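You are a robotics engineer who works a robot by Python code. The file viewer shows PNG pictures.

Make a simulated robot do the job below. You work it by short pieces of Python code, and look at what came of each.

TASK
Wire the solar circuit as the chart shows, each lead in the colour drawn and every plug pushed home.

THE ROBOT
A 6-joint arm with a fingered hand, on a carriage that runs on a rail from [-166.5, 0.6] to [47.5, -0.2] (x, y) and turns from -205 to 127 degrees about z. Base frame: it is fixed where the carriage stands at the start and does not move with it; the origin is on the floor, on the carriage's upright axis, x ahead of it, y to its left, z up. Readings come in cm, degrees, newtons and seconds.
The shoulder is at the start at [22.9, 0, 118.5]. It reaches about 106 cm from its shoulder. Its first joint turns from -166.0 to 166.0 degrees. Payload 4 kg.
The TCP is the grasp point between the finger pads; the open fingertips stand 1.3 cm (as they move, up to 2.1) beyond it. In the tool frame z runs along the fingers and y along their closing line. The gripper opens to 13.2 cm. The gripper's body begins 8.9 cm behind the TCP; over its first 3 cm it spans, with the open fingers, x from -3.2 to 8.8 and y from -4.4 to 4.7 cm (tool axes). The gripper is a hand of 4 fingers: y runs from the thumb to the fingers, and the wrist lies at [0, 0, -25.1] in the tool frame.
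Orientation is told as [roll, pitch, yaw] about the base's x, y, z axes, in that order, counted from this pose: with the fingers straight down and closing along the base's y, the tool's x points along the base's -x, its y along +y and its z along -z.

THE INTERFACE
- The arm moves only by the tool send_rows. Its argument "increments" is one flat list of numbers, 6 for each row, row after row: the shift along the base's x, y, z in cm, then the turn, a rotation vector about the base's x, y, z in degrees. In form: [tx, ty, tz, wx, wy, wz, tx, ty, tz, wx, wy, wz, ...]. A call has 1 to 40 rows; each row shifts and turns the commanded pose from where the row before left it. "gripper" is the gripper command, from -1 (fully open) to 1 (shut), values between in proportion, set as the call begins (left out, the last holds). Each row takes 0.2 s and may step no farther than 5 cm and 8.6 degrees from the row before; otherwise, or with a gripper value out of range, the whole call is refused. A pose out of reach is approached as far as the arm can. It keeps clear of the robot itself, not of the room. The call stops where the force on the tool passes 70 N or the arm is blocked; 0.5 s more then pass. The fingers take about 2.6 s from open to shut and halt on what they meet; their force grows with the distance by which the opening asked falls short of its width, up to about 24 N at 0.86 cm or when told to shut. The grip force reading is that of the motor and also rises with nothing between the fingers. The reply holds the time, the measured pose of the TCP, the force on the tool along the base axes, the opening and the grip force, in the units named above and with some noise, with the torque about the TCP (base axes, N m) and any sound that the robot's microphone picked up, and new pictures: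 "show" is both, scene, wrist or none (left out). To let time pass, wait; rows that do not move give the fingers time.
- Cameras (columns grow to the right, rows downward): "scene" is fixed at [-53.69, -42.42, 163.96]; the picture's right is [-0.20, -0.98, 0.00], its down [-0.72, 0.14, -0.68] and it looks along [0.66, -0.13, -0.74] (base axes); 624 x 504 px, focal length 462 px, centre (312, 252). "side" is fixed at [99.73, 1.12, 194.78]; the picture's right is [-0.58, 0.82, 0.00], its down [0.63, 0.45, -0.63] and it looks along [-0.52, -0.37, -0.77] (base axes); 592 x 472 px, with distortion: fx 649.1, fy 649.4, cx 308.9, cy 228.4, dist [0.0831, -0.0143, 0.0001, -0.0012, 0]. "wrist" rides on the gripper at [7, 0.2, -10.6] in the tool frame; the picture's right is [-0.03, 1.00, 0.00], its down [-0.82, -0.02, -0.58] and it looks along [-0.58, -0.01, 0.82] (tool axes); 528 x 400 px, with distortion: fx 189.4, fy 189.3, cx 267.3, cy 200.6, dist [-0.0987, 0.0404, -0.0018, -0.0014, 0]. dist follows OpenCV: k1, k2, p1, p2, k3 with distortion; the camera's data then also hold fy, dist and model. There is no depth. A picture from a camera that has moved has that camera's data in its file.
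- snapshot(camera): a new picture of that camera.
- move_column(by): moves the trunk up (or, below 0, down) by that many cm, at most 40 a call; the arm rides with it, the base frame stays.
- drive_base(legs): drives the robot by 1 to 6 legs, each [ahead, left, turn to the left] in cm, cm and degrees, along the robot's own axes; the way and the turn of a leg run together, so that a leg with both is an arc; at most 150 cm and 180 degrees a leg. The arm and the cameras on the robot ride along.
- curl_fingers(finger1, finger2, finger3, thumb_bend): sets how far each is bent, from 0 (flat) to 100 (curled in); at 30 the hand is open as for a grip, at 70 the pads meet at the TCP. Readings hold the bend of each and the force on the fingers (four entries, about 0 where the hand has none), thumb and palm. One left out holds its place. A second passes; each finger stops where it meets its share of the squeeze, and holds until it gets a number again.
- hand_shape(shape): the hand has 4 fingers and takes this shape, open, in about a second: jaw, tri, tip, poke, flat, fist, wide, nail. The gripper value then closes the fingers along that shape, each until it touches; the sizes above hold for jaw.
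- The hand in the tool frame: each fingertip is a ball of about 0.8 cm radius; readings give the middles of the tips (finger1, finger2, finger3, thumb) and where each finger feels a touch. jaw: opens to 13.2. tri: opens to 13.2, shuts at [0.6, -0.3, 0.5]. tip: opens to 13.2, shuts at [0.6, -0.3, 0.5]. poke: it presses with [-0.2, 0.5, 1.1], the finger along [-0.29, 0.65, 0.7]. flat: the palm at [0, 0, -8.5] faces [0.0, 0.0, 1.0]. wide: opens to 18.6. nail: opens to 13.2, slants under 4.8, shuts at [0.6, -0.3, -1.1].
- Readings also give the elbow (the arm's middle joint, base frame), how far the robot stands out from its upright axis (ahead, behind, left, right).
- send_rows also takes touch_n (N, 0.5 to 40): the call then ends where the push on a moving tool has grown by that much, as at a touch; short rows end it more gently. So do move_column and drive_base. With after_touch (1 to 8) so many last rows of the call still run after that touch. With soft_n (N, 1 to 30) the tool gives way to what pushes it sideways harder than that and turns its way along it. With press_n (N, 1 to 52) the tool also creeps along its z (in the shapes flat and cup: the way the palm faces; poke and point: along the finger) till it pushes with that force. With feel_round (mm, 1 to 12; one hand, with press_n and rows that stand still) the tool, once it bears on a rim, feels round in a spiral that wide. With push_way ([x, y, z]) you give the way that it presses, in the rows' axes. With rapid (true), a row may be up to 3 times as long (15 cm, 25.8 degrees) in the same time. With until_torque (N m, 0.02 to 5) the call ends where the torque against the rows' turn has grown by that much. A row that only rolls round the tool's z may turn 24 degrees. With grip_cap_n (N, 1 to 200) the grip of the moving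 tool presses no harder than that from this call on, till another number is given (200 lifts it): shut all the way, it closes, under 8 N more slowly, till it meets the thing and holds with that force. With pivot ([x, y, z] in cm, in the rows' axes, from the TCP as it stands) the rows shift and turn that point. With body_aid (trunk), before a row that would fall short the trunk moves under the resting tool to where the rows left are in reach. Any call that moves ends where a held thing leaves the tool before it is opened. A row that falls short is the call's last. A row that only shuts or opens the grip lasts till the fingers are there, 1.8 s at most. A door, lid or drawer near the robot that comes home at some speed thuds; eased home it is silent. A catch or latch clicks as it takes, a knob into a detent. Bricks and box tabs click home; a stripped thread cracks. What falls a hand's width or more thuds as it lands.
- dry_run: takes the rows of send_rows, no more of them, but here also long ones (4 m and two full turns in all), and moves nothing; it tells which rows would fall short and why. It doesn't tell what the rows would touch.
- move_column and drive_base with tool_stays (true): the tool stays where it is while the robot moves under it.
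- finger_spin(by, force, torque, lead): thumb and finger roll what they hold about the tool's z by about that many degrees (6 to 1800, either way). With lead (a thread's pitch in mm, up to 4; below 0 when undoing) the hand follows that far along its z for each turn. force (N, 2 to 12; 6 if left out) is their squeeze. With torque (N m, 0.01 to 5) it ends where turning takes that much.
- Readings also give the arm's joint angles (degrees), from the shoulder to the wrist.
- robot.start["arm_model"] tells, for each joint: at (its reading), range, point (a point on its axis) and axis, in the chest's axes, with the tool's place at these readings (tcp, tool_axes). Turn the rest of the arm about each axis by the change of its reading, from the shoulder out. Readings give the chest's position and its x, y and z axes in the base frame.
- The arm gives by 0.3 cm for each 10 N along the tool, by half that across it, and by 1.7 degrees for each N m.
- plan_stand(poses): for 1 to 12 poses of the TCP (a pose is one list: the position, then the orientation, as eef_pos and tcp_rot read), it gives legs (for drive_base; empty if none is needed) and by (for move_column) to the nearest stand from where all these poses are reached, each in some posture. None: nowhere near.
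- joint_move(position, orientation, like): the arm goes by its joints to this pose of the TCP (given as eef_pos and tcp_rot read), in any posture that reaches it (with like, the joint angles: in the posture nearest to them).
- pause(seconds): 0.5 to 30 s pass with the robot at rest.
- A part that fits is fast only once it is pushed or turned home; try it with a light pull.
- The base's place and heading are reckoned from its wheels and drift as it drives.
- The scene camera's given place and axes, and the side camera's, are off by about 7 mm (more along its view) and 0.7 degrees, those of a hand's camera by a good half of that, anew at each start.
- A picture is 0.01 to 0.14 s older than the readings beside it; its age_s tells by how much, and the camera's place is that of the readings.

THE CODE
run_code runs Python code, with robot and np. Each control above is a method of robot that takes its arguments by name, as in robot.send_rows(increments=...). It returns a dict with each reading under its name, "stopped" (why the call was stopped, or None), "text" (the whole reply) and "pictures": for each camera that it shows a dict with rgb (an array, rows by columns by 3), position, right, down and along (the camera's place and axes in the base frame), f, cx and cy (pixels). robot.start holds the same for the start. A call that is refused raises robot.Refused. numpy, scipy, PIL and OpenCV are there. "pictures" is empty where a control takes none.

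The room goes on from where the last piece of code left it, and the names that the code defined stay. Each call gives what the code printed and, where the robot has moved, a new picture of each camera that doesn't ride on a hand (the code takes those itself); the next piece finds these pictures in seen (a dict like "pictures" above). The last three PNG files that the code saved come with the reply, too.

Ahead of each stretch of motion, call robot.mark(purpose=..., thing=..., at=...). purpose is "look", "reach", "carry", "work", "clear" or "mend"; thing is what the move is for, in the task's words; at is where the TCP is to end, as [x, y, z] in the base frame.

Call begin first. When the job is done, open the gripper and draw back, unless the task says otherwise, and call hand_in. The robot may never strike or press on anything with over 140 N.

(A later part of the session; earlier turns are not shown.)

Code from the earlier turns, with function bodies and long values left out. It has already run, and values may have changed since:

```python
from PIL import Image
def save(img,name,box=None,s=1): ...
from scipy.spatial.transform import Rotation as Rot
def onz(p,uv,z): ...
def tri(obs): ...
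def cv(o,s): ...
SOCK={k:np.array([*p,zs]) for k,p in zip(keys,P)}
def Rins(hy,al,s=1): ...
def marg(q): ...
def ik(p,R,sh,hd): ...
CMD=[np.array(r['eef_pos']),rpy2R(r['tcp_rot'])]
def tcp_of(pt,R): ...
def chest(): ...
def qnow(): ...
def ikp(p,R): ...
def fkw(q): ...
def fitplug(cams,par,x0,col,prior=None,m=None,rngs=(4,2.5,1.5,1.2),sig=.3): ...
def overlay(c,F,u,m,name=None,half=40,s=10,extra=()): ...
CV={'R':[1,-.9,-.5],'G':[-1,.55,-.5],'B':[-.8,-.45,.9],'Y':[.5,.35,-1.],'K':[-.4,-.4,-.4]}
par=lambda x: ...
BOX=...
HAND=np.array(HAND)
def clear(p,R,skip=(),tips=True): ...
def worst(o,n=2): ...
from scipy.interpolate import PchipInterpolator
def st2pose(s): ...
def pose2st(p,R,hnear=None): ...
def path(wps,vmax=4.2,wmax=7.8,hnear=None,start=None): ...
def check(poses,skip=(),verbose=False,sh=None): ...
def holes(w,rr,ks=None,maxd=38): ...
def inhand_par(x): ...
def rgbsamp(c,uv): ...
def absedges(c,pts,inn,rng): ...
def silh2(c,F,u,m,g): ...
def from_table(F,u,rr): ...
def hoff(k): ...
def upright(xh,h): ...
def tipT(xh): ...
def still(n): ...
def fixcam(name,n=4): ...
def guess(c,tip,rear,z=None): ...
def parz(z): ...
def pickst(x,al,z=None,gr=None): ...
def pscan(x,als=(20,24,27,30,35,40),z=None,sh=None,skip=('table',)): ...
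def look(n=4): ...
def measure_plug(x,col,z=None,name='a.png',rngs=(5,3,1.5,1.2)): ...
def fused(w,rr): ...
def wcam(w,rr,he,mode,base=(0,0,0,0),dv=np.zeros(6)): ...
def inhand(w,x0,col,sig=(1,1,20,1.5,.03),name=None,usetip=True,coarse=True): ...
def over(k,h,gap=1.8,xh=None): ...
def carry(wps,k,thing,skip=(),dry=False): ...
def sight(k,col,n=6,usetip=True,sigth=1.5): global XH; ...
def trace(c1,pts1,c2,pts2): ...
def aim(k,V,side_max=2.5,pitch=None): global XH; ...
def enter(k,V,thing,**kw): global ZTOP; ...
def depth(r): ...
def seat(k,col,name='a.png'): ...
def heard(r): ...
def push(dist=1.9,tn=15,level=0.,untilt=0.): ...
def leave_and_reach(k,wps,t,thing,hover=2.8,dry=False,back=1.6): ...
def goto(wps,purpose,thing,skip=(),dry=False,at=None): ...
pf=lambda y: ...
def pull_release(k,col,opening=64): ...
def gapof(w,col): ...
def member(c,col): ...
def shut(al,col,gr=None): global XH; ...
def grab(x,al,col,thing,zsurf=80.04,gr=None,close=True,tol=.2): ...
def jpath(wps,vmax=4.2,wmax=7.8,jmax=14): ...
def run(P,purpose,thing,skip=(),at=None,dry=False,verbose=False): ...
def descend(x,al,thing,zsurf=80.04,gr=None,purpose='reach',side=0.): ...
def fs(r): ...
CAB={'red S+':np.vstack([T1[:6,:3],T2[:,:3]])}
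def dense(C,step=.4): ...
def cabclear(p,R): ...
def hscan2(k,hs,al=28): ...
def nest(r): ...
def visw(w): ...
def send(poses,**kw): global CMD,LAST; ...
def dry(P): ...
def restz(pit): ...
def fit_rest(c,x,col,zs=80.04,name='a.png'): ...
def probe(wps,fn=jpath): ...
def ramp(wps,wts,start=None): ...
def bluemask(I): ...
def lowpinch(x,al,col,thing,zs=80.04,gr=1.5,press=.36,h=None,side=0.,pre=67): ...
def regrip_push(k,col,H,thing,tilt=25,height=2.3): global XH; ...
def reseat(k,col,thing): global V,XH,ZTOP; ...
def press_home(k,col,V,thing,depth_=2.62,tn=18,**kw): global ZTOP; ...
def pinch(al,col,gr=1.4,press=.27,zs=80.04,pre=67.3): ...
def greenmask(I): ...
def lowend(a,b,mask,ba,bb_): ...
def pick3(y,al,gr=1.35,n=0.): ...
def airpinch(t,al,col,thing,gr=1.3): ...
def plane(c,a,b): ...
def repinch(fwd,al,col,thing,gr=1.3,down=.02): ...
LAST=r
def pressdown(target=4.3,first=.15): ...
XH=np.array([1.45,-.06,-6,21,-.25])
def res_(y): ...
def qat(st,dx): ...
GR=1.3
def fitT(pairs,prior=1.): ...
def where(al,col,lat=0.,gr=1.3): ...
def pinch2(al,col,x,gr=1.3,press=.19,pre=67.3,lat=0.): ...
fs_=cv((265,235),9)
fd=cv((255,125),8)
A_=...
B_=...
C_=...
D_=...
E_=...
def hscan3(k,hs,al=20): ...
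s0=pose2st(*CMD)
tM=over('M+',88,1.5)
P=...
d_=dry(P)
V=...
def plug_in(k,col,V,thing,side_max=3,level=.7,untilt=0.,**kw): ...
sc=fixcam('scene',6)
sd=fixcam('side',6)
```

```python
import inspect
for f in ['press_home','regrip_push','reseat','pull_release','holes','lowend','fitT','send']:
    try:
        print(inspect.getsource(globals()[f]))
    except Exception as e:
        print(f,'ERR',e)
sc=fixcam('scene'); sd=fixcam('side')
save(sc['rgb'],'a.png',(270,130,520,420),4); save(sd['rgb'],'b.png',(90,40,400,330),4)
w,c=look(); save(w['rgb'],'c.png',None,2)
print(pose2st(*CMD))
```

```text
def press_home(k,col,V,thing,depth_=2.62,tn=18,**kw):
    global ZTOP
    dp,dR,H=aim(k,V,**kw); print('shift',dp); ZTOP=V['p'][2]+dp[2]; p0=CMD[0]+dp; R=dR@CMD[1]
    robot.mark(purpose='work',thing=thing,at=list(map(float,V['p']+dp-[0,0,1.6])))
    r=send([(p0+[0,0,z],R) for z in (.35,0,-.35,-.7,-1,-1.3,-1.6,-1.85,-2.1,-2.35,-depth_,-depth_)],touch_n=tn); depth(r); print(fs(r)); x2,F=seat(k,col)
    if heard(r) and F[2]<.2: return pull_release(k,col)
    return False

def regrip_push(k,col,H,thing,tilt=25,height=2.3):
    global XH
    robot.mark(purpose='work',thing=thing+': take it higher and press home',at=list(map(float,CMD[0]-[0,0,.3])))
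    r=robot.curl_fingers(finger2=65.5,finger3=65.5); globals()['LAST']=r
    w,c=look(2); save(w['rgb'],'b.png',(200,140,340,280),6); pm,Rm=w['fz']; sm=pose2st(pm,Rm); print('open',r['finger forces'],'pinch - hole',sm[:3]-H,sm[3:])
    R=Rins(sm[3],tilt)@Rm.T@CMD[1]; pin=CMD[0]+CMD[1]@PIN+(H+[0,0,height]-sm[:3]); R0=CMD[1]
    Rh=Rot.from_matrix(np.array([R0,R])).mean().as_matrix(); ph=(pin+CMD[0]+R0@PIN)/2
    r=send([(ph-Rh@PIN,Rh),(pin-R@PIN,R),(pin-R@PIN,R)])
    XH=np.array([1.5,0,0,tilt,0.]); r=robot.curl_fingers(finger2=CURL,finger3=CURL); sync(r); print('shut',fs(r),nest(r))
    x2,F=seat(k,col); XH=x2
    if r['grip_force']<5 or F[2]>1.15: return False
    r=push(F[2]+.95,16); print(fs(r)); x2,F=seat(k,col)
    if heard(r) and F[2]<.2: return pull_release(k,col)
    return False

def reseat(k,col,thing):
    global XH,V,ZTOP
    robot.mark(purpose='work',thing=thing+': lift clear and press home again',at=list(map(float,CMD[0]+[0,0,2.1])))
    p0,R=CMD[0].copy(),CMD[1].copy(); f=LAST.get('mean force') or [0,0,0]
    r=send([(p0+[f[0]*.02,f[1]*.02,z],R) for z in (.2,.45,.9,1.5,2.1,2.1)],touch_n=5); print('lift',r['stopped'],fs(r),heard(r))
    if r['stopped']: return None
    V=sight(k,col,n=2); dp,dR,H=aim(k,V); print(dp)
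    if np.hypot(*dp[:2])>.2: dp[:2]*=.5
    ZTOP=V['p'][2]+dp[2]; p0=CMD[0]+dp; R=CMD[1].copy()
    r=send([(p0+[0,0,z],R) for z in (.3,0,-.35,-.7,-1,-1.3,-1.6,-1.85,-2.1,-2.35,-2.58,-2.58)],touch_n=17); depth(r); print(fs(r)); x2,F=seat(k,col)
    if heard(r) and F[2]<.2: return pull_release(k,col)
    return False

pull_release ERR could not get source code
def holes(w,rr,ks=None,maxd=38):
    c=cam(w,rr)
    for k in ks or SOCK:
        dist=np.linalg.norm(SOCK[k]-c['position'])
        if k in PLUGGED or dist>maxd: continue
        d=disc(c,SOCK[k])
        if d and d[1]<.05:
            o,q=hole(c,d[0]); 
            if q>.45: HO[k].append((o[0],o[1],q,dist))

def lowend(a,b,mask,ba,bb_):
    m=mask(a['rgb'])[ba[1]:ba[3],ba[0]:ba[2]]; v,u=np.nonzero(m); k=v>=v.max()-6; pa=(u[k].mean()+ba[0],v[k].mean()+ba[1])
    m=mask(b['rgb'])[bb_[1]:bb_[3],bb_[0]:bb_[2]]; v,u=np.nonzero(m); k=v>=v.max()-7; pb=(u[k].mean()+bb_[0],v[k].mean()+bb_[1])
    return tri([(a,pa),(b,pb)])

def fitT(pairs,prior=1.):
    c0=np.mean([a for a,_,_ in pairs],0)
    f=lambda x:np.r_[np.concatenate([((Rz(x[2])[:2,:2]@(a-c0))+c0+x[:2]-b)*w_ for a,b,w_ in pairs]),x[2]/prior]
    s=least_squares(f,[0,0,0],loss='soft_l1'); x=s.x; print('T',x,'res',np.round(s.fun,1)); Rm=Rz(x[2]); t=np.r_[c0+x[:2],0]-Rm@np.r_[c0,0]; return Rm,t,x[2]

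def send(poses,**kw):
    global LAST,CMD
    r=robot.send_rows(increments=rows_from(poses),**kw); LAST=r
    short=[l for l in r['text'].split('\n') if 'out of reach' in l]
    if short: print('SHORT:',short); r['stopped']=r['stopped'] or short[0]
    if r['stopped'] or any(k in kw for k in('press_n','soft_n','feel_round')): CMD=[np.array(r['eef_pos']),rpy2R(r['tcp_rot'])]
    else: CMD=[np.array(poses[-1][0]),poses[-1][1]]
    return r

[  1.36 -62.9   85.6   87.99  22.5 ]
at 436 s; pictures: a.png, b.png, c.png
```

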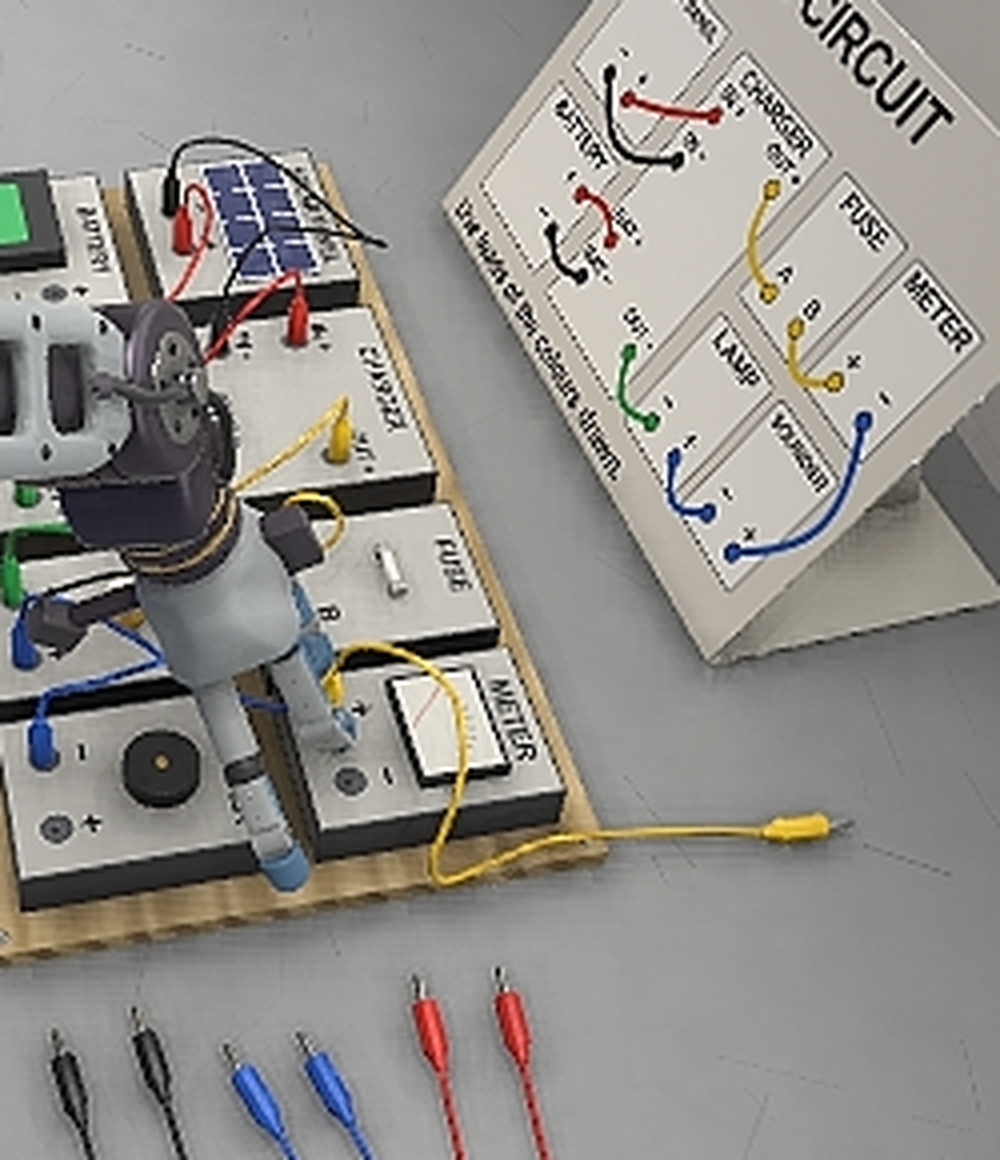

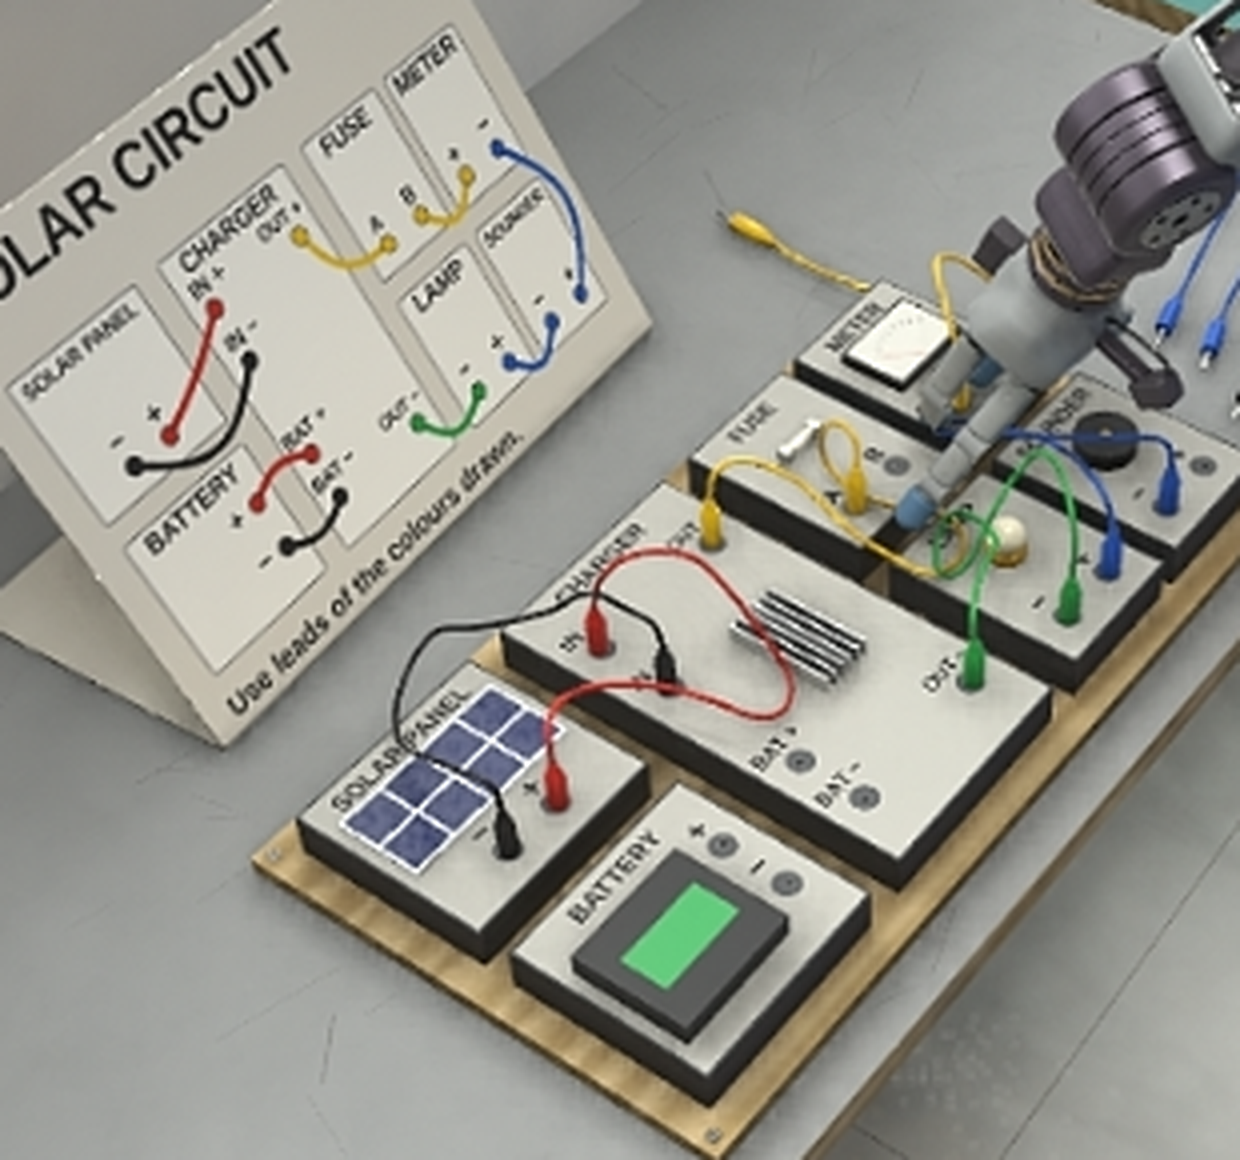

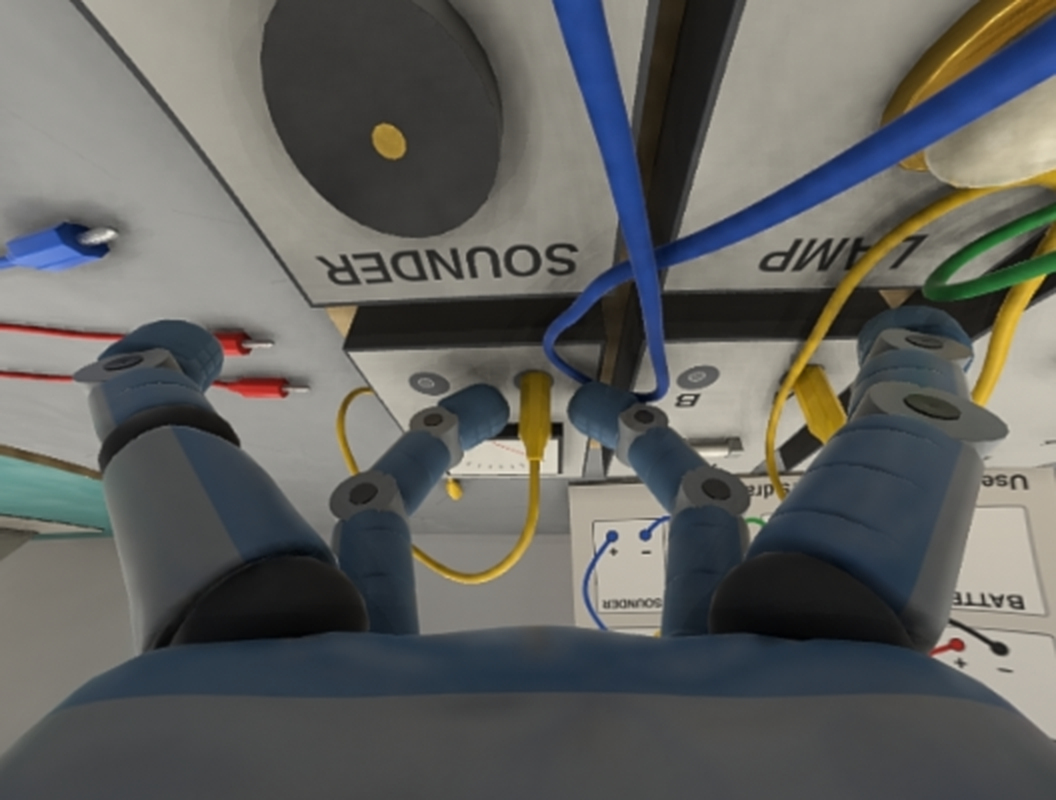

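```python
a=cv((270,130),4); b=cv((90,40),4)
print(tri([(sc,a(850,826)),(sd,b(718,213))]),tri([(sc,a(763,833)),(sd,b(775,243))]))
x0=guess(sc,a(850,826),a(763,833)); print(x0)
x,s=fitplug([sc,sd],par,x0,'yellow'); print(x,s.cost)
Image.fromarray(np.hstack([np.array(overlay(c_,*par(x),None,half=24,s=12)) for c_ in (sc,sd)])).save('a.png')
pscan(x)
print(HAND)
hscan3('FB',(-60,-45,-30,-15,0,30,60,75,90,105,120,135,150,180))
```

```text
(array([ -8.35, -89.15,  80.43]), [0.06276443599890305, 0.06276443599889894]) (array([ -8.02, -84.23,  80.58]), [0.09806049665599927, 0.09806049665600292])
[ -8.32 -87.49 -95.77]
Traceback (most recent call last):
  File "code17", line 61, in fitplug
    F,u,mm=par(x); E.append(edges(c,*silh(c,F,u,mm),rng,col))
                            ~~~~~^^^^^^^^^^^^^^^^^^^^^^^^^^^
  File "code17", line 45, in edges
    v=map_coordinates(member(c,col),[S[...,1],S[...,0]],order=3,mode='nearest'); g=-(v[:,8:]-v[:,:-8]); tt=ts[4:-4]
                      ~~~~~~^^^^^^^
  File "code67", line 4, in member
    if col!='K': return _m(c,col)
                        ~~^^^^^^^
  File "code18", line 7, in member
    I=c['rgb'].astype(np.float32); c[key]=(I@np.array(CV[col],np.float32))/np.median(I.mean(2))*1.1
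                                                      ~~^^^^^
KeyError: 'yellow'
at 436 s; pictures: none, as the robot has not moved
```

```python
print(CV.keys())
x,s=fitplug([sc,sd],par,x0,'Y'); print(x,s.cost)
Image.fromarray(np.hstack([np.array(overlay(c_,*par(x),None,half=24,s=12)) for c_ in (sc,sd)])).save('a.png')
pscan(x)
print(HAND)
hscan3('FB',(-60,-45,-30,-15,0,30,60,75,90,105,120,135,150,180))
```

```text
dict_keys(['R', 'G', 'B', 'Y', 'K'])
[ -8.2  -87.66 -93.07] 12.762046891356587
20 [[21, 33, 119, -138, 47, -110], [21, 33, 119, 42, -47, 70]] [('modules', -0.6), ('meter', 0.6), ('board', 0.9)]
24 [[22, 31, 117, -134, 41, -114], [22, 31, 117, 46, -41, 66]] [('modules', -0.0), ('chart', 1.1), ('meter', 1.3)]
27 [[22, 31, 116, -131, 36, -118], [22, 31, 116, 49, -36, 62]] [('modules', 0.2), ('chart', 0.9), ('meter', 1.9)]
30 [[22, 30, 114, -127, 32, -123], [22, 30, 114, 53, -32, 57]] [('modules', 0.6), ('chart', 0.7), ('meter', 2.5)]
35 [[23, 29, 112, -116, 26, -133], [23, 29, 112, 64, -26, 47]] [('chart', 0.5), ('modules', 1.4), ('meter', 3.6)]
40 [[24, 29, 109, -101, 22, -149], [24, 29, 109, 79, -22, 31]] [('chart', 0.2), ('modules', 2.4), ('meter', 4.7)]
[[  1.8   10.1   -1.3    0.9 ]
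 [  1.8    9.7   -2.35   0.9 ]
 [  1.8    9.3   -3.4    0.9 ]
 [  1.8    9.3   -3.4    1.15]
 [  1.8    8.35  -4.33   1.15]
 [  1.8    7.4   -5.27   1.15]
 [  1.8    6.45  -6.2    1.15]
 [  1.8    5.5   -7.13   1.15]
 [  1.8    4.55  -8.07   1.15]
 [  1.8    3.6   -9.     1.15]
 [ -1.8    1.6    0.5    0.85]
 [ -1.8    2.5   -0.2    0.85]
 [ -1.8    3.4   -0.9    0.85]
 [ -1.8    3.4   -0.9    1.  ]
 [ -1.8    4.05  -2.25   1.  ]
 [ -1.8    4.7   -3.6    1.  ]
 [ -1.8    4.7   -3.6    1.15]
 [ -1.8    4.4   -4.95   1.15]
 [ -1.8    4.1   -6.3    1.15]
 [ -1.8    3.8   -7.65   1.15]
 [ -1.8    3.5   -9.     1.15]
 [ -1.6    2.7  -10.4    2.  ]
 [ -1.6    2.7  -13.     2.  ]
 [  1.6    2.7  -10.4    2.  ]
 [  1.6    2.7  -13.     2.  ]
 [  1.8  -10.1   -1.3    0.9 ]
 [  1.8   -9.7   -2.35   0.9 ]
 [  1.8   -9.3   -3.4    0.9 ]
 [  1.8   -9.3   -3.4    1.15]
 [  1.8   -8.35  -4.33   1.15]
 [  1.8   -7.4   -5.27   1.15]
 [  1.8   -6.45  -6.2    1.15]
 [  1.8   -5.5   -7.13   1.15]
 [  1.8   -4.55  -8.07   1.15]
 [  1.8   -3.6   -9.     1.15]
 [ -1.8   -1.6    0.5    0.85]
 [ -1.8   -2.5   -0.2    0.85]
 [ -1.8   -3.4   -0.9    0.85]
 [ -1.8   -3.4   -0.9    1.  ]
 [ -1.8   -4.05  -2.25   1.  ]
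 [ -1.8   -4.7   -3.6    1.  ]
 [ -1.8   -4.7   -3.6    1.15]
 [ -1.8   -4.4   -4.95   1.15]
 [ -1.8   -4.1   -6.3    1.15]
 [ -1.8   -3.8   -7.65   1.15]
 [ -1.8   -3.5   -9.     1.15]
 [ -1.6   -2.7  -10.4    2.  ]
 [ -1.6   -2.7  -13.     2.  ]
 [  1.6   -2.7  -10.4    2.  ]
 [  1.6   -2.7  -13.     2.  ]
 [  7.4    0.2  -11.     1.7 ]
 [  5.     0.2  -12.     1.2 ]
 [ -3.6    0.   -12.     1.2 ]
 [  0.     0.   -17.     3.8 ]
 [  0.     0.   -21.     4.8 ]
 [  0.     0.   -25.1    6.5 ]]
FB -60 (array([40, 71, 89, 99]), 26) [('plug FA', -0.4), ('meter', 0.0)] {'blue': 1.2, 'yellow': -0.2} view 1.1
FB -45 (array([40, 71, 89, 87]), 26) [('plug FA', 0.7), ('meter', 1.5)] {'blue': 1.6, 'yellow': 0.8} view 0.4
FB -30 (array([39, 72, 88, 75]), 27) [('plug FA', 1.7), ('fuse', 1.9)] {'blue': 2.1, 'yellow': 1.1} view 0.3
FB -15 (array([38, 75, 85, 63]), 30) [('fuse', 1.4), ('lamp', 2.3)] {'blue': 1.9, 'yellow': 1.3} view 0.3
FB 0 (array([35, 79, 81, 52]), 34) [('lamp', -0.2), ('fuse', 1.2)] {'blue': 1.5, 'yellow': 1.2} view 0.2
FB 30 (array([30, 89, 70, 29]), 45) [('lamp', 0.6), ('plug O+', 1.1)] {'blue': 0.3, 'yellow': -0.5} view 1.5
FB 60 (array([ 23, 100,  56,   5]), 47) [('plug FA', -0.4), ('sounder', -0.3)] {'blue': -0.7, 'yellow': -0.7} view 2.4
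FB 75 (array([ 20, 105,  49,  -9]), 42) [('plug FA', -1.5), ('sounder', 0.1)] {'blue': -0.4, 'yellow': -0.9} view 2.7
FB 90 (array([ 17, 109,  43, -26]), 38) [('plug FA', -0.6), ('plug M+', 0.7)] {'blue': -0.0, 'yellow': -0.4} view 2.5
FB 105 (array([ 15, 112,  37, -46]), 35) [('plug M+', 0.1), ('plug FA', 0.1)] {'blue': 0.5, 'yellow': 0.1} view 2.0
FB 120 (array([ 14, 114,  33, -70]), 33) [('plug M+', 0.5), ('meter', 0.9)] {'blue': 1.0, 'yellow': 0.6} view 1.3
FB 135 (array([ 14, 114,  32, -97]), 33) [('lamp', -0.4), ('meter', -0.1)] {'blue': 1.6, 'yellow': 0.9} view 0.8
FB 150 (array([  14,  113,   35, -123]), 34) [('lamp', -0.8), ('meter', -0.1)] {'blue': 0.9, 'yellow': 1.3} view 0.7
FB 180 (array([  18,  107,   46, -163]), 9) [('fuse', 1.4), ('meter', 1.7)] {'blue': -1.0, 'yellow': 1.6} view 1.4
at 436 s; pictures: a.png
```

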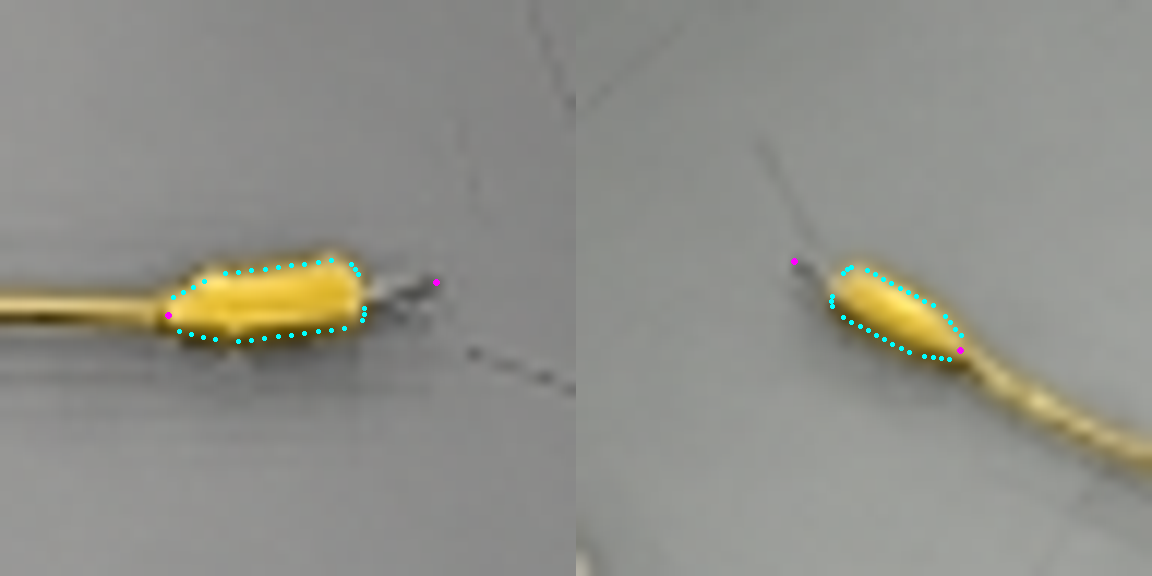

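```python
xY=x.copy()
for al in (20,22,24):
    for dy in (0,3,6,9):
        s=pickst(xY,al); s[3]+=dy; p,R=st2pose(s); C=p+HAND[:,:3]@R.T
        x0_,x1,y0,y1,z1=BOX['modules']; dd=np.c_[np.maximum(np.maximum(x0_-C[:,0],C[:,0]-x1),0),np.maximum(np.maximum(y0-C[:,1],C[:,1]-y1),0),np.maximum(C[:,2]-z1,0)]; d=np.linalg.norm(dd,axis=1)-HAND[:,3]; i=d.argmin()
        print(al,dy,worst(clear(p,R,('table',)),4),HAND[i],C[i].round(1))
# trace the cable
pa=[a(*q) for q in [(335,672),(350,652),(385,648),(425,665),(455,700),(462,745),(457,800),(440,845),(436,872),(450,882),(490,865),(540,843),(600,835),(680,832),(760,833)]]
pb=[b(*q) for q in [(958,385),(950,330),(938,285),(942,262),(960,258),(990,275)]]
print(np.round(onz(sc,pa[8:],81.5),1))
print(LAST['bend'],LAST['fingertips'])
```

```text
20 0 [('modules', -0.6), ('meter', 0.6), ('board', 0.9), ('chart', 1.3)] [ -1.6  -2.7 -13.    2. ] [ -4.8 -73.9  85.7]
20 3 [('modules', -0.6), ('meter', 0.7), ('board', 0.9), ('chart', 1.7)] [ -1.6  -2.7 -13.    2. ] [ -5.4 -73.7  85.7]
20 6 [('modules', -0.6), ('meter', 1.0), ('board', 1.1), ('chart', 2.2)] [ -1.6  -2.7 -13.    2. ] [ -6.1 -73.6  85.7]
20 9 [('modules', -0.6), ('meter', 1.3), ('board', 1.4), ('chart', 2.6)] [ -1.6  -2.7 -10.4   2. ] [ -6.5 -75.9  84.8]
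22 0 [('modules', -0.2), ('meter', 1.0), ('chart', 1.2), ('board', 1.4)] [ -1.6  -2.7 -13.    2. ] [ -4.8 -74.1  86.1]
22 3 [('modules', -0.2), ('meter', 1.0), ('board', 1.4), ('chart', 1.6)] [ -1.6  -2.7 -13.    2. ] [ -5.4 -73.9  86.1]
22 6 [('modules', -0.2), ('meter', 1.2), ('board', 1.5), ('chart', 2.1)] [ -1.6  -2.7 -10.4   2. ] [ -6.  -76.2  85.1]
22 9 [('modules', -0.3), ('meter', 1.5), ('board', 1.7), ('chart', 2.5)] [ -1.6  -2.7 -10.4   2. ] [ -6.5 -76.1  85.1]
24 0 [('modules', -0.0), ('chart', 1.1), ('meter', 1.3), ('board', 1.8)] [ -3.6   0.  -12.    1.2] [ -7.5 -74.2  84.3]
24 3 [('modules', 0.2), ('meter', 1.3), ('chart', 1.5), ('board', 1.8)] [ -1.6  -2.7 -10.4   2. ] [ -5.4 -76.5  85.5]
24 6 [('modules', 0.1), ('meter', 1.5), ('board', 1.9), ('chart', 1.9)] [ -1.6  -2.7 -10.4   2. ] [ -5.9 -76.3  85.5]
24 9 [('modules', 0.0), ('meter', 1.8), ('board', 2.1), ('chart', 2.4)] [ -1.6  -2.7 -10.4   2. ] [ -6.5 -76.2  85.5]
[[ -7.5 -66.7  81.5]
 [ -8.2 -67.2  81.5]
 [ -7.6 -69.5  81.5]
 [ -6.9 -72.4  81.5]
 [ -7.  -75.6  81.5]
 [ -7.6 -79.7  81.5]
 [ -8.5 -83.7  81.5]]
[2.0, 64.0, 64.0, 0.0] [[1.84, 10.15, -1.28], [-1.82, 1.79, 0.5], [-1.82, -1.84, 0.51], [1.82, -10.0, -1.4]]
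at 436 s; pictures: none, as the robot has not moved
```

```python
wv=cv((0,0),2)
pw=[wv(*q) for q in [(535,465),(530,520),(510,562),(475,578),(440,570),(410,548),(355,470),(342,440),(345,405),(365,392)]]
pa2=[a(*q) for q in [(350,652),(385,648),(425,665),(455,700),(462,745),(457,800),(440,845),(436,872)]]
T=trace(sc,pa2,c,pw); print(T.round(1))
print(qnow())
def iks(s,sg):
    qs=[q for q in ik(*st2pose(np.array(s,float)),*chest()) if q[4]*sg>0]; return qs[0]
def jpath2(Qs,end=None,vmax=4.2,wmax=7.8,jmax=14):
    Qs=np.array(Qs)
    def dist(a,b,A=None,B=None):
        (p,R),(p2,R2)=A or fkw(a)[:2],B or fkw(b)[:2]; return max(np.linalg.norm(p2-p)/vmax,np.degrees(Rot.from_matrix(R2@R.T).magnitude())/wmax,np.abs(a-b).max()/jmax,1e-3)
    t=np.r_[0,np.cumsum([dist(a,b) for a,b in zip(Qs[:-1],Qs[1:])])]
    f=PchipInterpolator(t,Qs)
    tt=np.linspace(0,t[-1],160); Sx=f(tt); Fk=[fkw(q)[:2] for q in Sx]; L=np.r_[0,np.cumsum([dist(Sx[i],Sx[i+1],Fk[i],Fk[i+1]) for i in range(159)])]
    n=int(np.ceil(L[-1]+1.0)); wts=np.ones(n); wts[0]=wts[-1]=.5
    P=[fkw(q)[:2] for q in f(np.interp(np.cumsum(wts)/wts.sum()*L[-1],L,tt))]
    P=[(p,Rot.from_matrix(R).as_matrix()) for p,R in P]
    if end is not None: P[-1]=st2pose(np.array(end,float))
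    return P
hov=pickst(xY,27); hov[2]+=4; hov[3]+=2
s0=pose2st(*CMD)
for s,sg in (([1.4,-61.5,88.5,88,22],1),([1,-61,97,75,15],1),([-4,-72,101,0,-5],1),([-7,-82,97,-60,-30],1),([-7,-82,97,-60,-30],-1),([-8,-85.5,91,-82,-55],-1),(hov,-1)):
    print(s,iks(s,sg).round())
```

```text
[[  1.  -63.8  89.6   0. ]
 [  0.3 -65.3  90.3   0. ]
 [  0.8 -67.8  87.7   0. ]
 [ -3.4 -67.8  90.4   0. ]
 [ -5.1 -67.8  89.1   0.1]
 [ -6.9 -67.2  87.1   0. ]
 [ -8.1 -66.2  85.2   0. ]
 [ -7.9 -66.4  82.3   0. ]]
[  3.7  11.4 117.8 -27.6  39.  -22.6]
[1.4, -61.5, 88.5, 88, 22] [  3.   8. 117. -25.  42. -25.]
[1, -61, 97, 75, 15] [  4.   7. 103. -15.  63. -24.]
[-4, -72, 101, 0, -5] [23. 22. 74.  5. 82. 25.]
[-7, -82, 97, -60, -30] [31. 18. 89.  9. 43. 73.]
[-7, -82, 97, -60, -30] [  31.   18.   89. -171.  -43. -107.]
[-8, -85.5, 91, -82, -55] [ 27.  18. 111.  75. -12.  24.]
[ -8.14 -86.36  84.84 -91.07 -63.  ] [ 23.  26. 115.  51. -32.  57.]
at 436 s; pictures: none, as the robot has not moved
```

```python
CAB['y2']=np.array([[1,-63.3,87.7],[1,-63.8,89.6],[.3,-65.3,90.6],[-1.5,-67,91],[-3.4,-67.8,90.4],[-5.1,-67.8,89.1],[-6.9,-67.2,87.1],[-8.1,-66.2,85.2],[-8.3,-67,83],[-7.6,-70,81.8],[-7,-75.6,81.5],[-7.6,-79.7,80.8],[-8,-84,80.6]])
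Qs=[ikp(*CMD),iks([1.4,-61.7,88.5,88,21],1),iks([.5,-62.5,95,72,12],1),iks([-4,-73,97,5,-10],1),iks([-7,-82,93,-55,-38],1),iks(hov,-1)]
print(np.round(Qs))
P=jpath2(Qs,hov)
check(P,skip=('M+',),verbose=True)
print([ (min(v[0] for v in cabclear(*p).values())) for p in P])
print(dry(P))
```

```text
[[  4.  12. 118. -28.  39. -23.]
 [  3.   9. 116. -23.  43. -27.]
 [  7.  10. 102. -12.  63. -25.]
 [ 26.  22.  80.  10.  75.  16.]
 [ 33.  17. 100.  25.  28.  53.]
 [ 23.  26. 115.  51. -32.  57.]]
[  1.45 -62.17  87.52  88.67  21.97] [  3   9 117 -25  41 -26] [('lamp', 2.5), ('modules', 2.7)]
[  1.03 -61.43  89.82  83.55  18.09] [  4   9 113 -19  49 -27] [('plug FA', 3.5), ('lamp', 4.0)]
[  0.56 -61.89  92.84  76.83  14.5 ] [  5   9 106 -15  58 -26] [('plug FA', 4.3), ('lamp', 7.5)]
[  0.59 -62.83  95.53  70.23  11.16] [  7  10 100 -11  64 -24] [('plug FA', 6.8), ('sounder', 11.0)]
[  0.65 -64.16  96.85  63.36   8.25] [ 10  11  96  -7  67 -21] [('plug FA', 8.8), ('plug O+', 11.6)]
[  0.4  -65.59  97.55  56.16   5.51] [ 12  13  93  -4  69 -17] [('plug FA', 10.7), ('sounder', 12.3)]
[ -0.05 -67.03  97.85  48.78   2.93] [ 14  15  90  -2  70 -13] [('sounder', 12.6), ('plug FA', 12.7)]
[ -0.64 -68.43  97.9   41.32   0.48] [16 16 87  0 72 -9] [('sounder', 12.8), ('modules', 13.7)]
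[ -1.33 -69.74  97.77  33.83  -1.83] [18 18 85  2 73 -4] [('sounder', 13.0), ('modules', 13.8)]
[ -2.08 -70.93  97.54  26.37  -4.  ] [21 20 83  4 74  1] [('sounder', 13.3), ('modules', 13.8)]
[ -2.83 -71.93  97.26  18.95  -6.05] [22 21 81  6 74  6] [('sounder', 13.6), ('meter', 13.6)]
[ -3.52 -72.67  97.04  11.6   -8.07] [24 22 80  8 75 11] [('chart', 12.5), ('meter', 13.5)]
[ -4.03 -73.01  97.01   4.39 -10.19] [26 22 80 10 75 17] [('chart', 11.8), ('meter', 13.6)]
[ -4.42 -73.36  96.92  -2.88 -12.32] [27 22 81 12 74 22] [('chart', 11.6), ('meter', 13.5)]
[ -4.79 -74.03  96.59 -10.19 -14.48] [28 21 82 14 70 27] [('chart', 11.6), ('meter', 13.2)]
[ -5.14 -74.9   96.12 -17.41 -16.9 ] [30 21 84 15 66 32] [('chart', 11.9), ('meter', 12.6)]
[ -5.48 -75.92  95.59 -24.5  -19.68] [31 20 87 16 61 37] [('meter', 12.0), ('chart', 12.6)]
[ -5.82 -77.05  95.02 -31.46 -22.86] [31 19 89 18 55 41] [('meter', 11.5), ('modules', 12.3)]
[ -6.16 -78.27  94.46 -38.24 -26.46] [32 18 92 19 49 45] [('meter', 11.1), ('modules', 11.7)]
[ -6.5  -79.59  93.91 -44.8  -30.47] [33 18 95 21 42 48] [('meter', 10.9), ('modules', 11.1)]
[ -6.82 -81.    93.37 -51.08 -34.89] [33 17 98 23 34 51] [('modules', 10.7), ('meter', 11.0)]
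[ -7.03 -82.55  92.77 -57.01 -39.7 ] [ 33  17 101  26  25  53] [('modules', 10.5), ('meter', 11.4)]
[ -6.73 -84.1   91.78 -62.82 -44.59] [ 32  18 104  30  16  54] [('modules', 10.3), ('meter', 11.4)]
[ -6.32 -85.44  90.45 -68.76 -49.22] [ 31  19 107  34   6  56] [('chart', 9.2), ('modules', 9.8)]
[ -6.2  -86.42  88.88 -74.95 -53.48] [ 29  21 109  39  -5  56] [('chart', 6.9), ('modules', 9.2)]
[ -6.56 -86.86  87.2  -81.37 -57.41] [ 26  23 112  43 -16  57] [('chart', 5.0), ('modules', 7.3)]
[ -7.48 -86.69  85.57 -87.86 -61.14] [ 24  25 114  48 -27  57] [('chart', 3.6), ('modules', 4.8)]
[ -8.14 -86.36  84.84 -91.07 -63.  ] [ 23  26 115  51 -32  57] [('chart', 3.1), ('modules', 3.7)]
rows 28 margin 30.0 max step 11.0 min|J5| 5.0 end [ 23  26 115  51 -32  57] [('lamp', 2.5), ('modules', 2.7), ('chart', 3.1)]
[0.6, 1.7, 2.7, 4.6, 5.5, 5.8, 5.8, 5.8, 5.8, 6.0, 6.2, 6.4, 6.6, 6.7, 6.8, 6.9, 7.0, 7.1, 7.8, 8.6, 9.3, 10.2, 10.2, 9.0, 7.7, 6.2, 3.7, 2.3]
['every row is in reach']
at 436 s; pictures: scene, side
```

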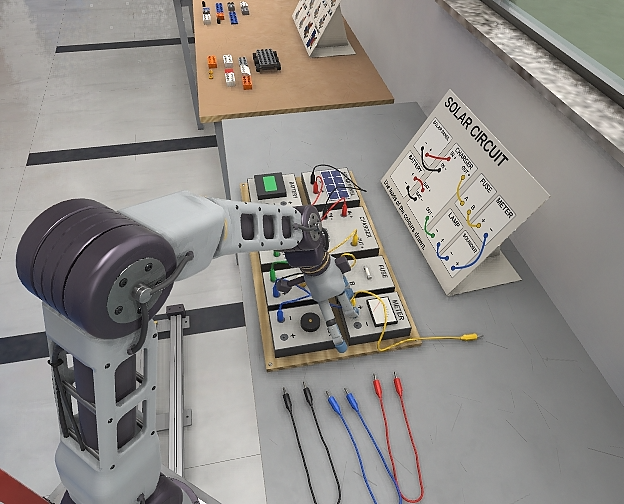

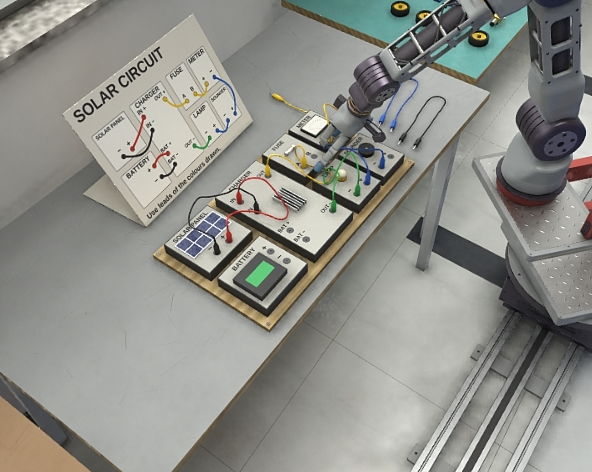

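```python
qe=Qs[-1].copy(); ext=[]
for i in range(1,11):
    q=qe.copy(); q[5]-=8*i; p_,R_=fkw(q)[:2]; ext.append((p_+[0,0,1.5*min(i,6)],Rot.from_matrix(R_).as_matrix()))
d=dry(P+ext); print(d)
if d==['every row is in reach']:
    if run(P,'reach','free plug of the second yellow lead',skip=('M+',),at=st2pose(pickst(xY,27))[0]):
        xY=measure_plug(xY,'Y'); w,c=look(); out=fit_rest(c,xY,'Y',name='b.png'); save(w['rgb'],'c.png',None,2)
```

```text
['every row is in reach']
rows 28 margin 30.0 max step 11.0 min|J5| 5.0 end [ 23  26 115  51 -32  57] [('lamp', 2.5), ('modules', 2.7), ('chart', 3.1)]
{'time': 442.3, 'stopped': None, 'contact_force': [0.1, 0.3, 0.4], 'grip_force': 0.1, 'joint angles': [23.0, 25.8, 0.0, 115.4, 51.0, -32.0, 56.8]}
plug [ -8.03 -87.47 -93.32] cost 5.8
[(np.float64(6.2), 0, [-8.04, -87.49, -93.48]), (np.float64(5.9), -4, [-8.03, -87.45, -93.44]), (np.float64(5.7), -8, [-8.03, -87.42, -93.28]), (np.float64(7.5), -12, [-8.03, -87.38, -93.05]), (np.float64(10.9), -16, [-8.03, -87.33, -92.94])]
at 442 s; pictures: scene, side, a.png, b.png, c.png
```

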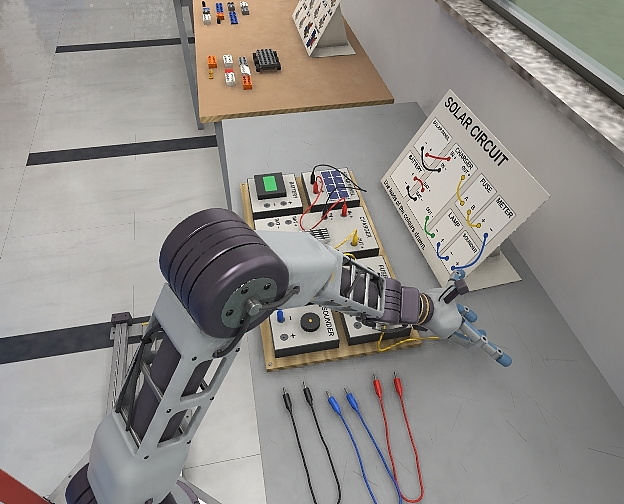

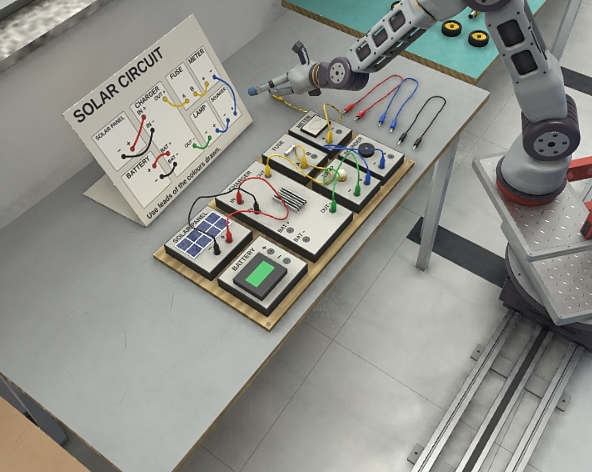

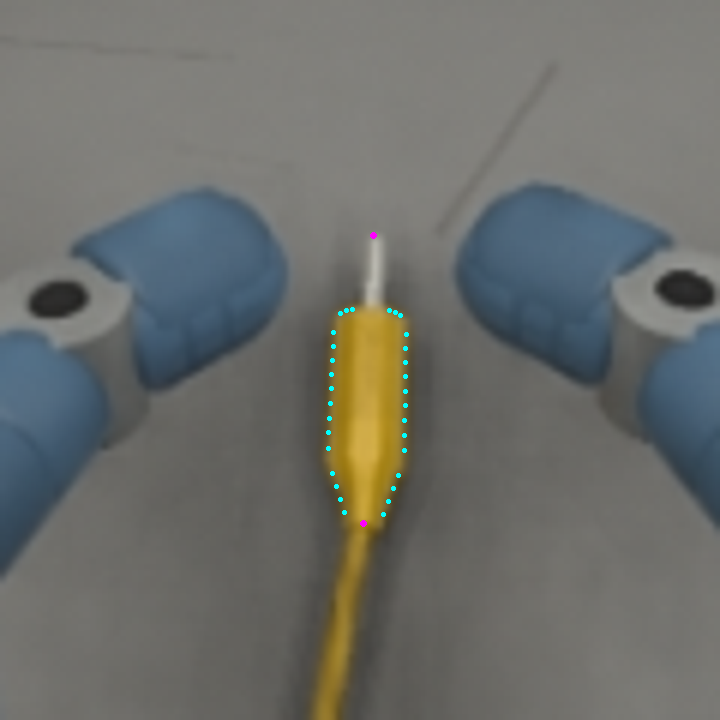

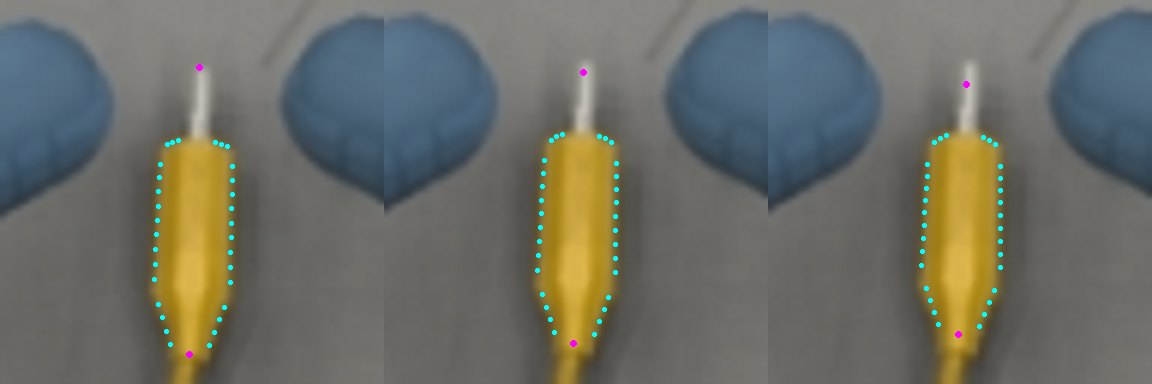

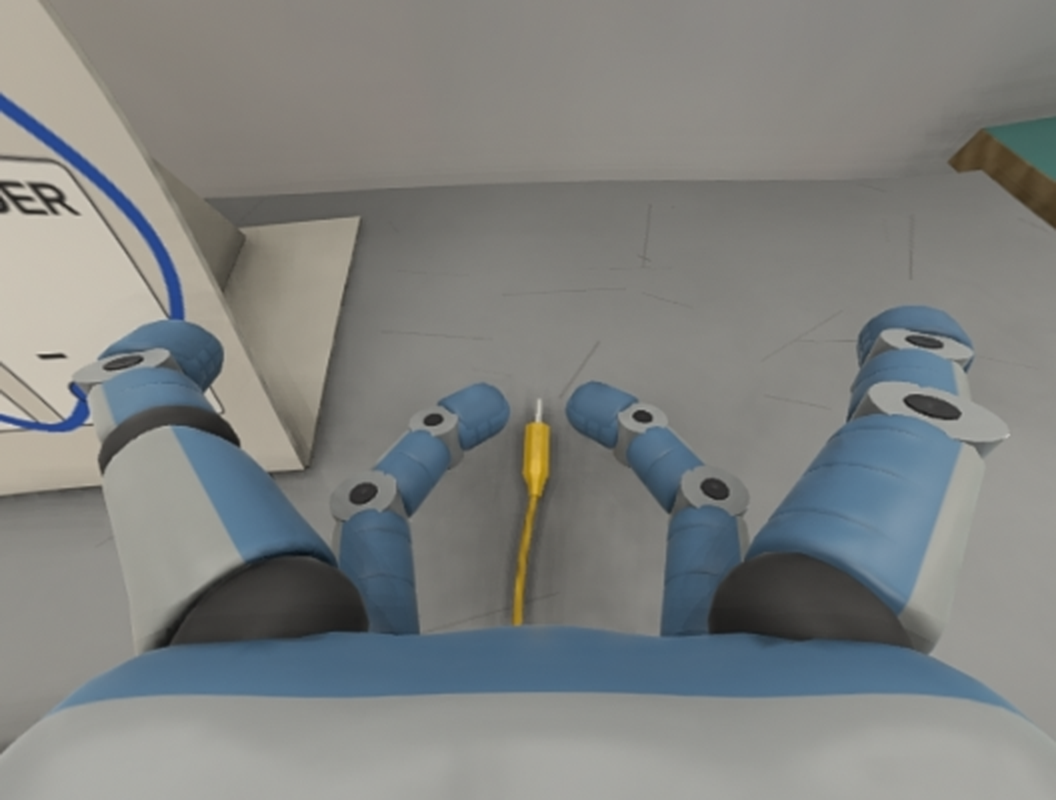

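```python
xY=np.array([-8.03,-87.47,-93.3])
for dx,dy,dh in ((0,-2,0),(-1,-2,2),(-1.5,-2.5,3),(-2,-3,4),(-1,-3,3),(-3,-2,6),(-4,0,8)):
    s=pickst(xY,20)+[dx,dy,0,dh,0]; print(dx,dy,dh,worst(clear(*st2pose(s),('table',)),4),cabclear(*st2pose(s))['y2'])
print(worst(clear(*st2pose(pickst(xY,27)),('table',)),4))
zp=descend(xY,27,'free plug of the second yellow lead',80.04,1.3)
xw=where(27,'Y')
```

```text
0 -2 0 [('chart', -0.2), ('modules', -0.2), ('meter', 0.2), ('board', 0.9)] (-3.0, [0.0, 0.0, -21.0])
-1 -2 2 [('modules', -0.3), ('chart', 0.8), ('meter', 1.0), ('board', 1.0)] (-1.8, [0.0, 0.0, -25.1])
-1.5 -2.5 3 [('modules', 0.0), ('chart', 1.1), ('board', 1.3), ('meter', 1.5)] (-1.6, [0.0, 0.0, -25.1])
-2 -3 4 [('modules', 0.6), ('chart', 1.6), ('board', 1.8), ('meter', 2.0)] (-1.2, [0.0, 0.0, -25.1])
-1 -3 3 [('modules', 0.4), ('chart', 0.6), ('meter', 1.1), ('board', 1.2)] (-2.1, [0.0, 0.0, -25.1])
-3 -2 6 [('modules', 1.0), ('board', 1.9), ('chart', 2.9), ('meter', 3.5)] (0.4, [0.0, 0.0, -25.1])
-4 0 8 [('board', 2.0), ('modules', 2.0), ('meter', 4.3), ('chart', 4.8)] (-0.0, [-1.8, -4.0, -2.2])
[('modules', -0.0), ('chart', 1.0), ('meter', 1.7), ('board', 2.4)]
touch True pinch over surface 0.79 [0.9, -0.1, 2.4] [0.1, 0.0, 1.2, 0.0, 0.0, 0.0] [None, None, [-2.35, -1.6, 1.48], None]
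plug between the fingers [ 1.35 -0.4   1.78 26.52 -0.25] 10.3
at 445 s; pictures: scene, side, a.png
```

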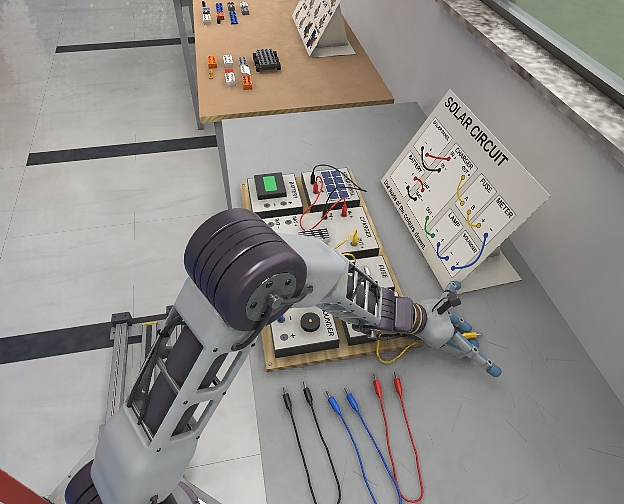

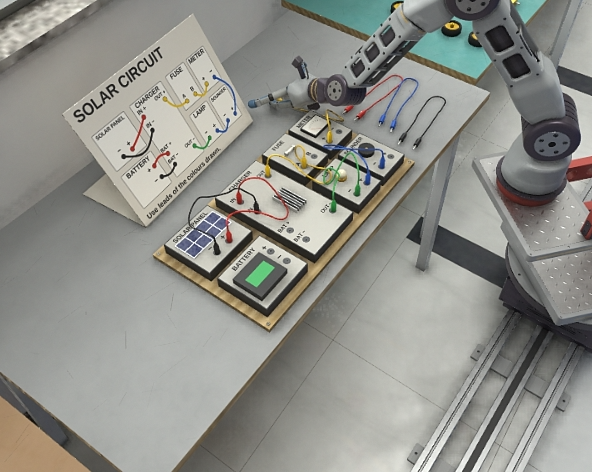

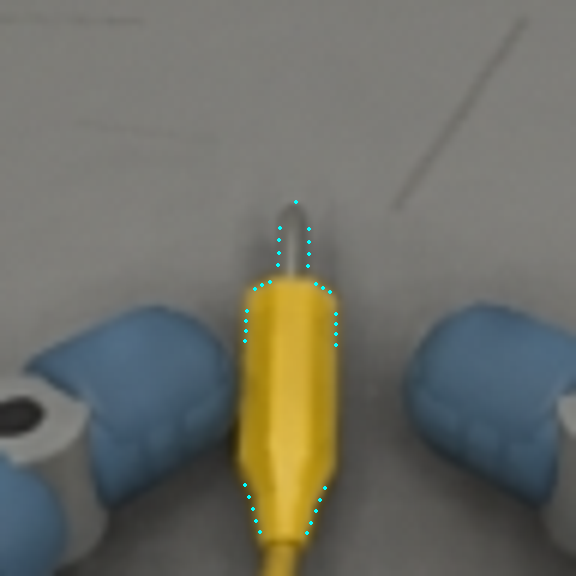

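```python
s=pose2st(*CMD); print(s)
tg=s+[-3,-2,.1,6,-7]
robot.mark(purpose='reach',thing='free plug of the second yellow lead',at=list(map(float,st2pose(tg)[0])))
r=send([(CMD[0]+[0,0,.08]+CMD[1][:,1]*-.2,CMD[1])]*2)
r=robot.curl_fingers(finger2=67.3,finger3=67.3); LAST=r; print('light',fs(r))
s=pose2st(*CMD); tg[2]=s[2]+.03
P=[st2pose(s+(tg-s)*np.array([u,u,min(1,u*3),u,u**2])) for u in (.1,.3,.52,.74,.92,1,1)]
r=send(P); print(fs(r))
w=robot.snapshot(camera='wrist')['pictures']['wrist']; pm,Rm=fused(w,r); print(pose2st(pm,Rm))
xw=where(20,'Y')
```

```text
[ -8.   -86.26  80.89 -93.28 -63.1 ]
light (447.1, [0.4, 0.4, -0.3], [0.1, 0.2], [[-1.79, 1.2, 0.48], [-1.82, -1.37, 0.47]], [None, None], [67.0, 67.0])
(448.6, [0.3, -1.1, 0.0], [0.1, 0.2], [[-1.79, 1.2, 0.48], [-1.82, -1.37, 0.47]], [None, None], [67.0, 67.0])
[-11.06 -88.29  80.92 -87.23 -69.95]
plug between the fingers [ 1.32 -0.05  2.39 20.23 -0.24] 6.0
at 449 s; pictures: scene, side, a.png
```

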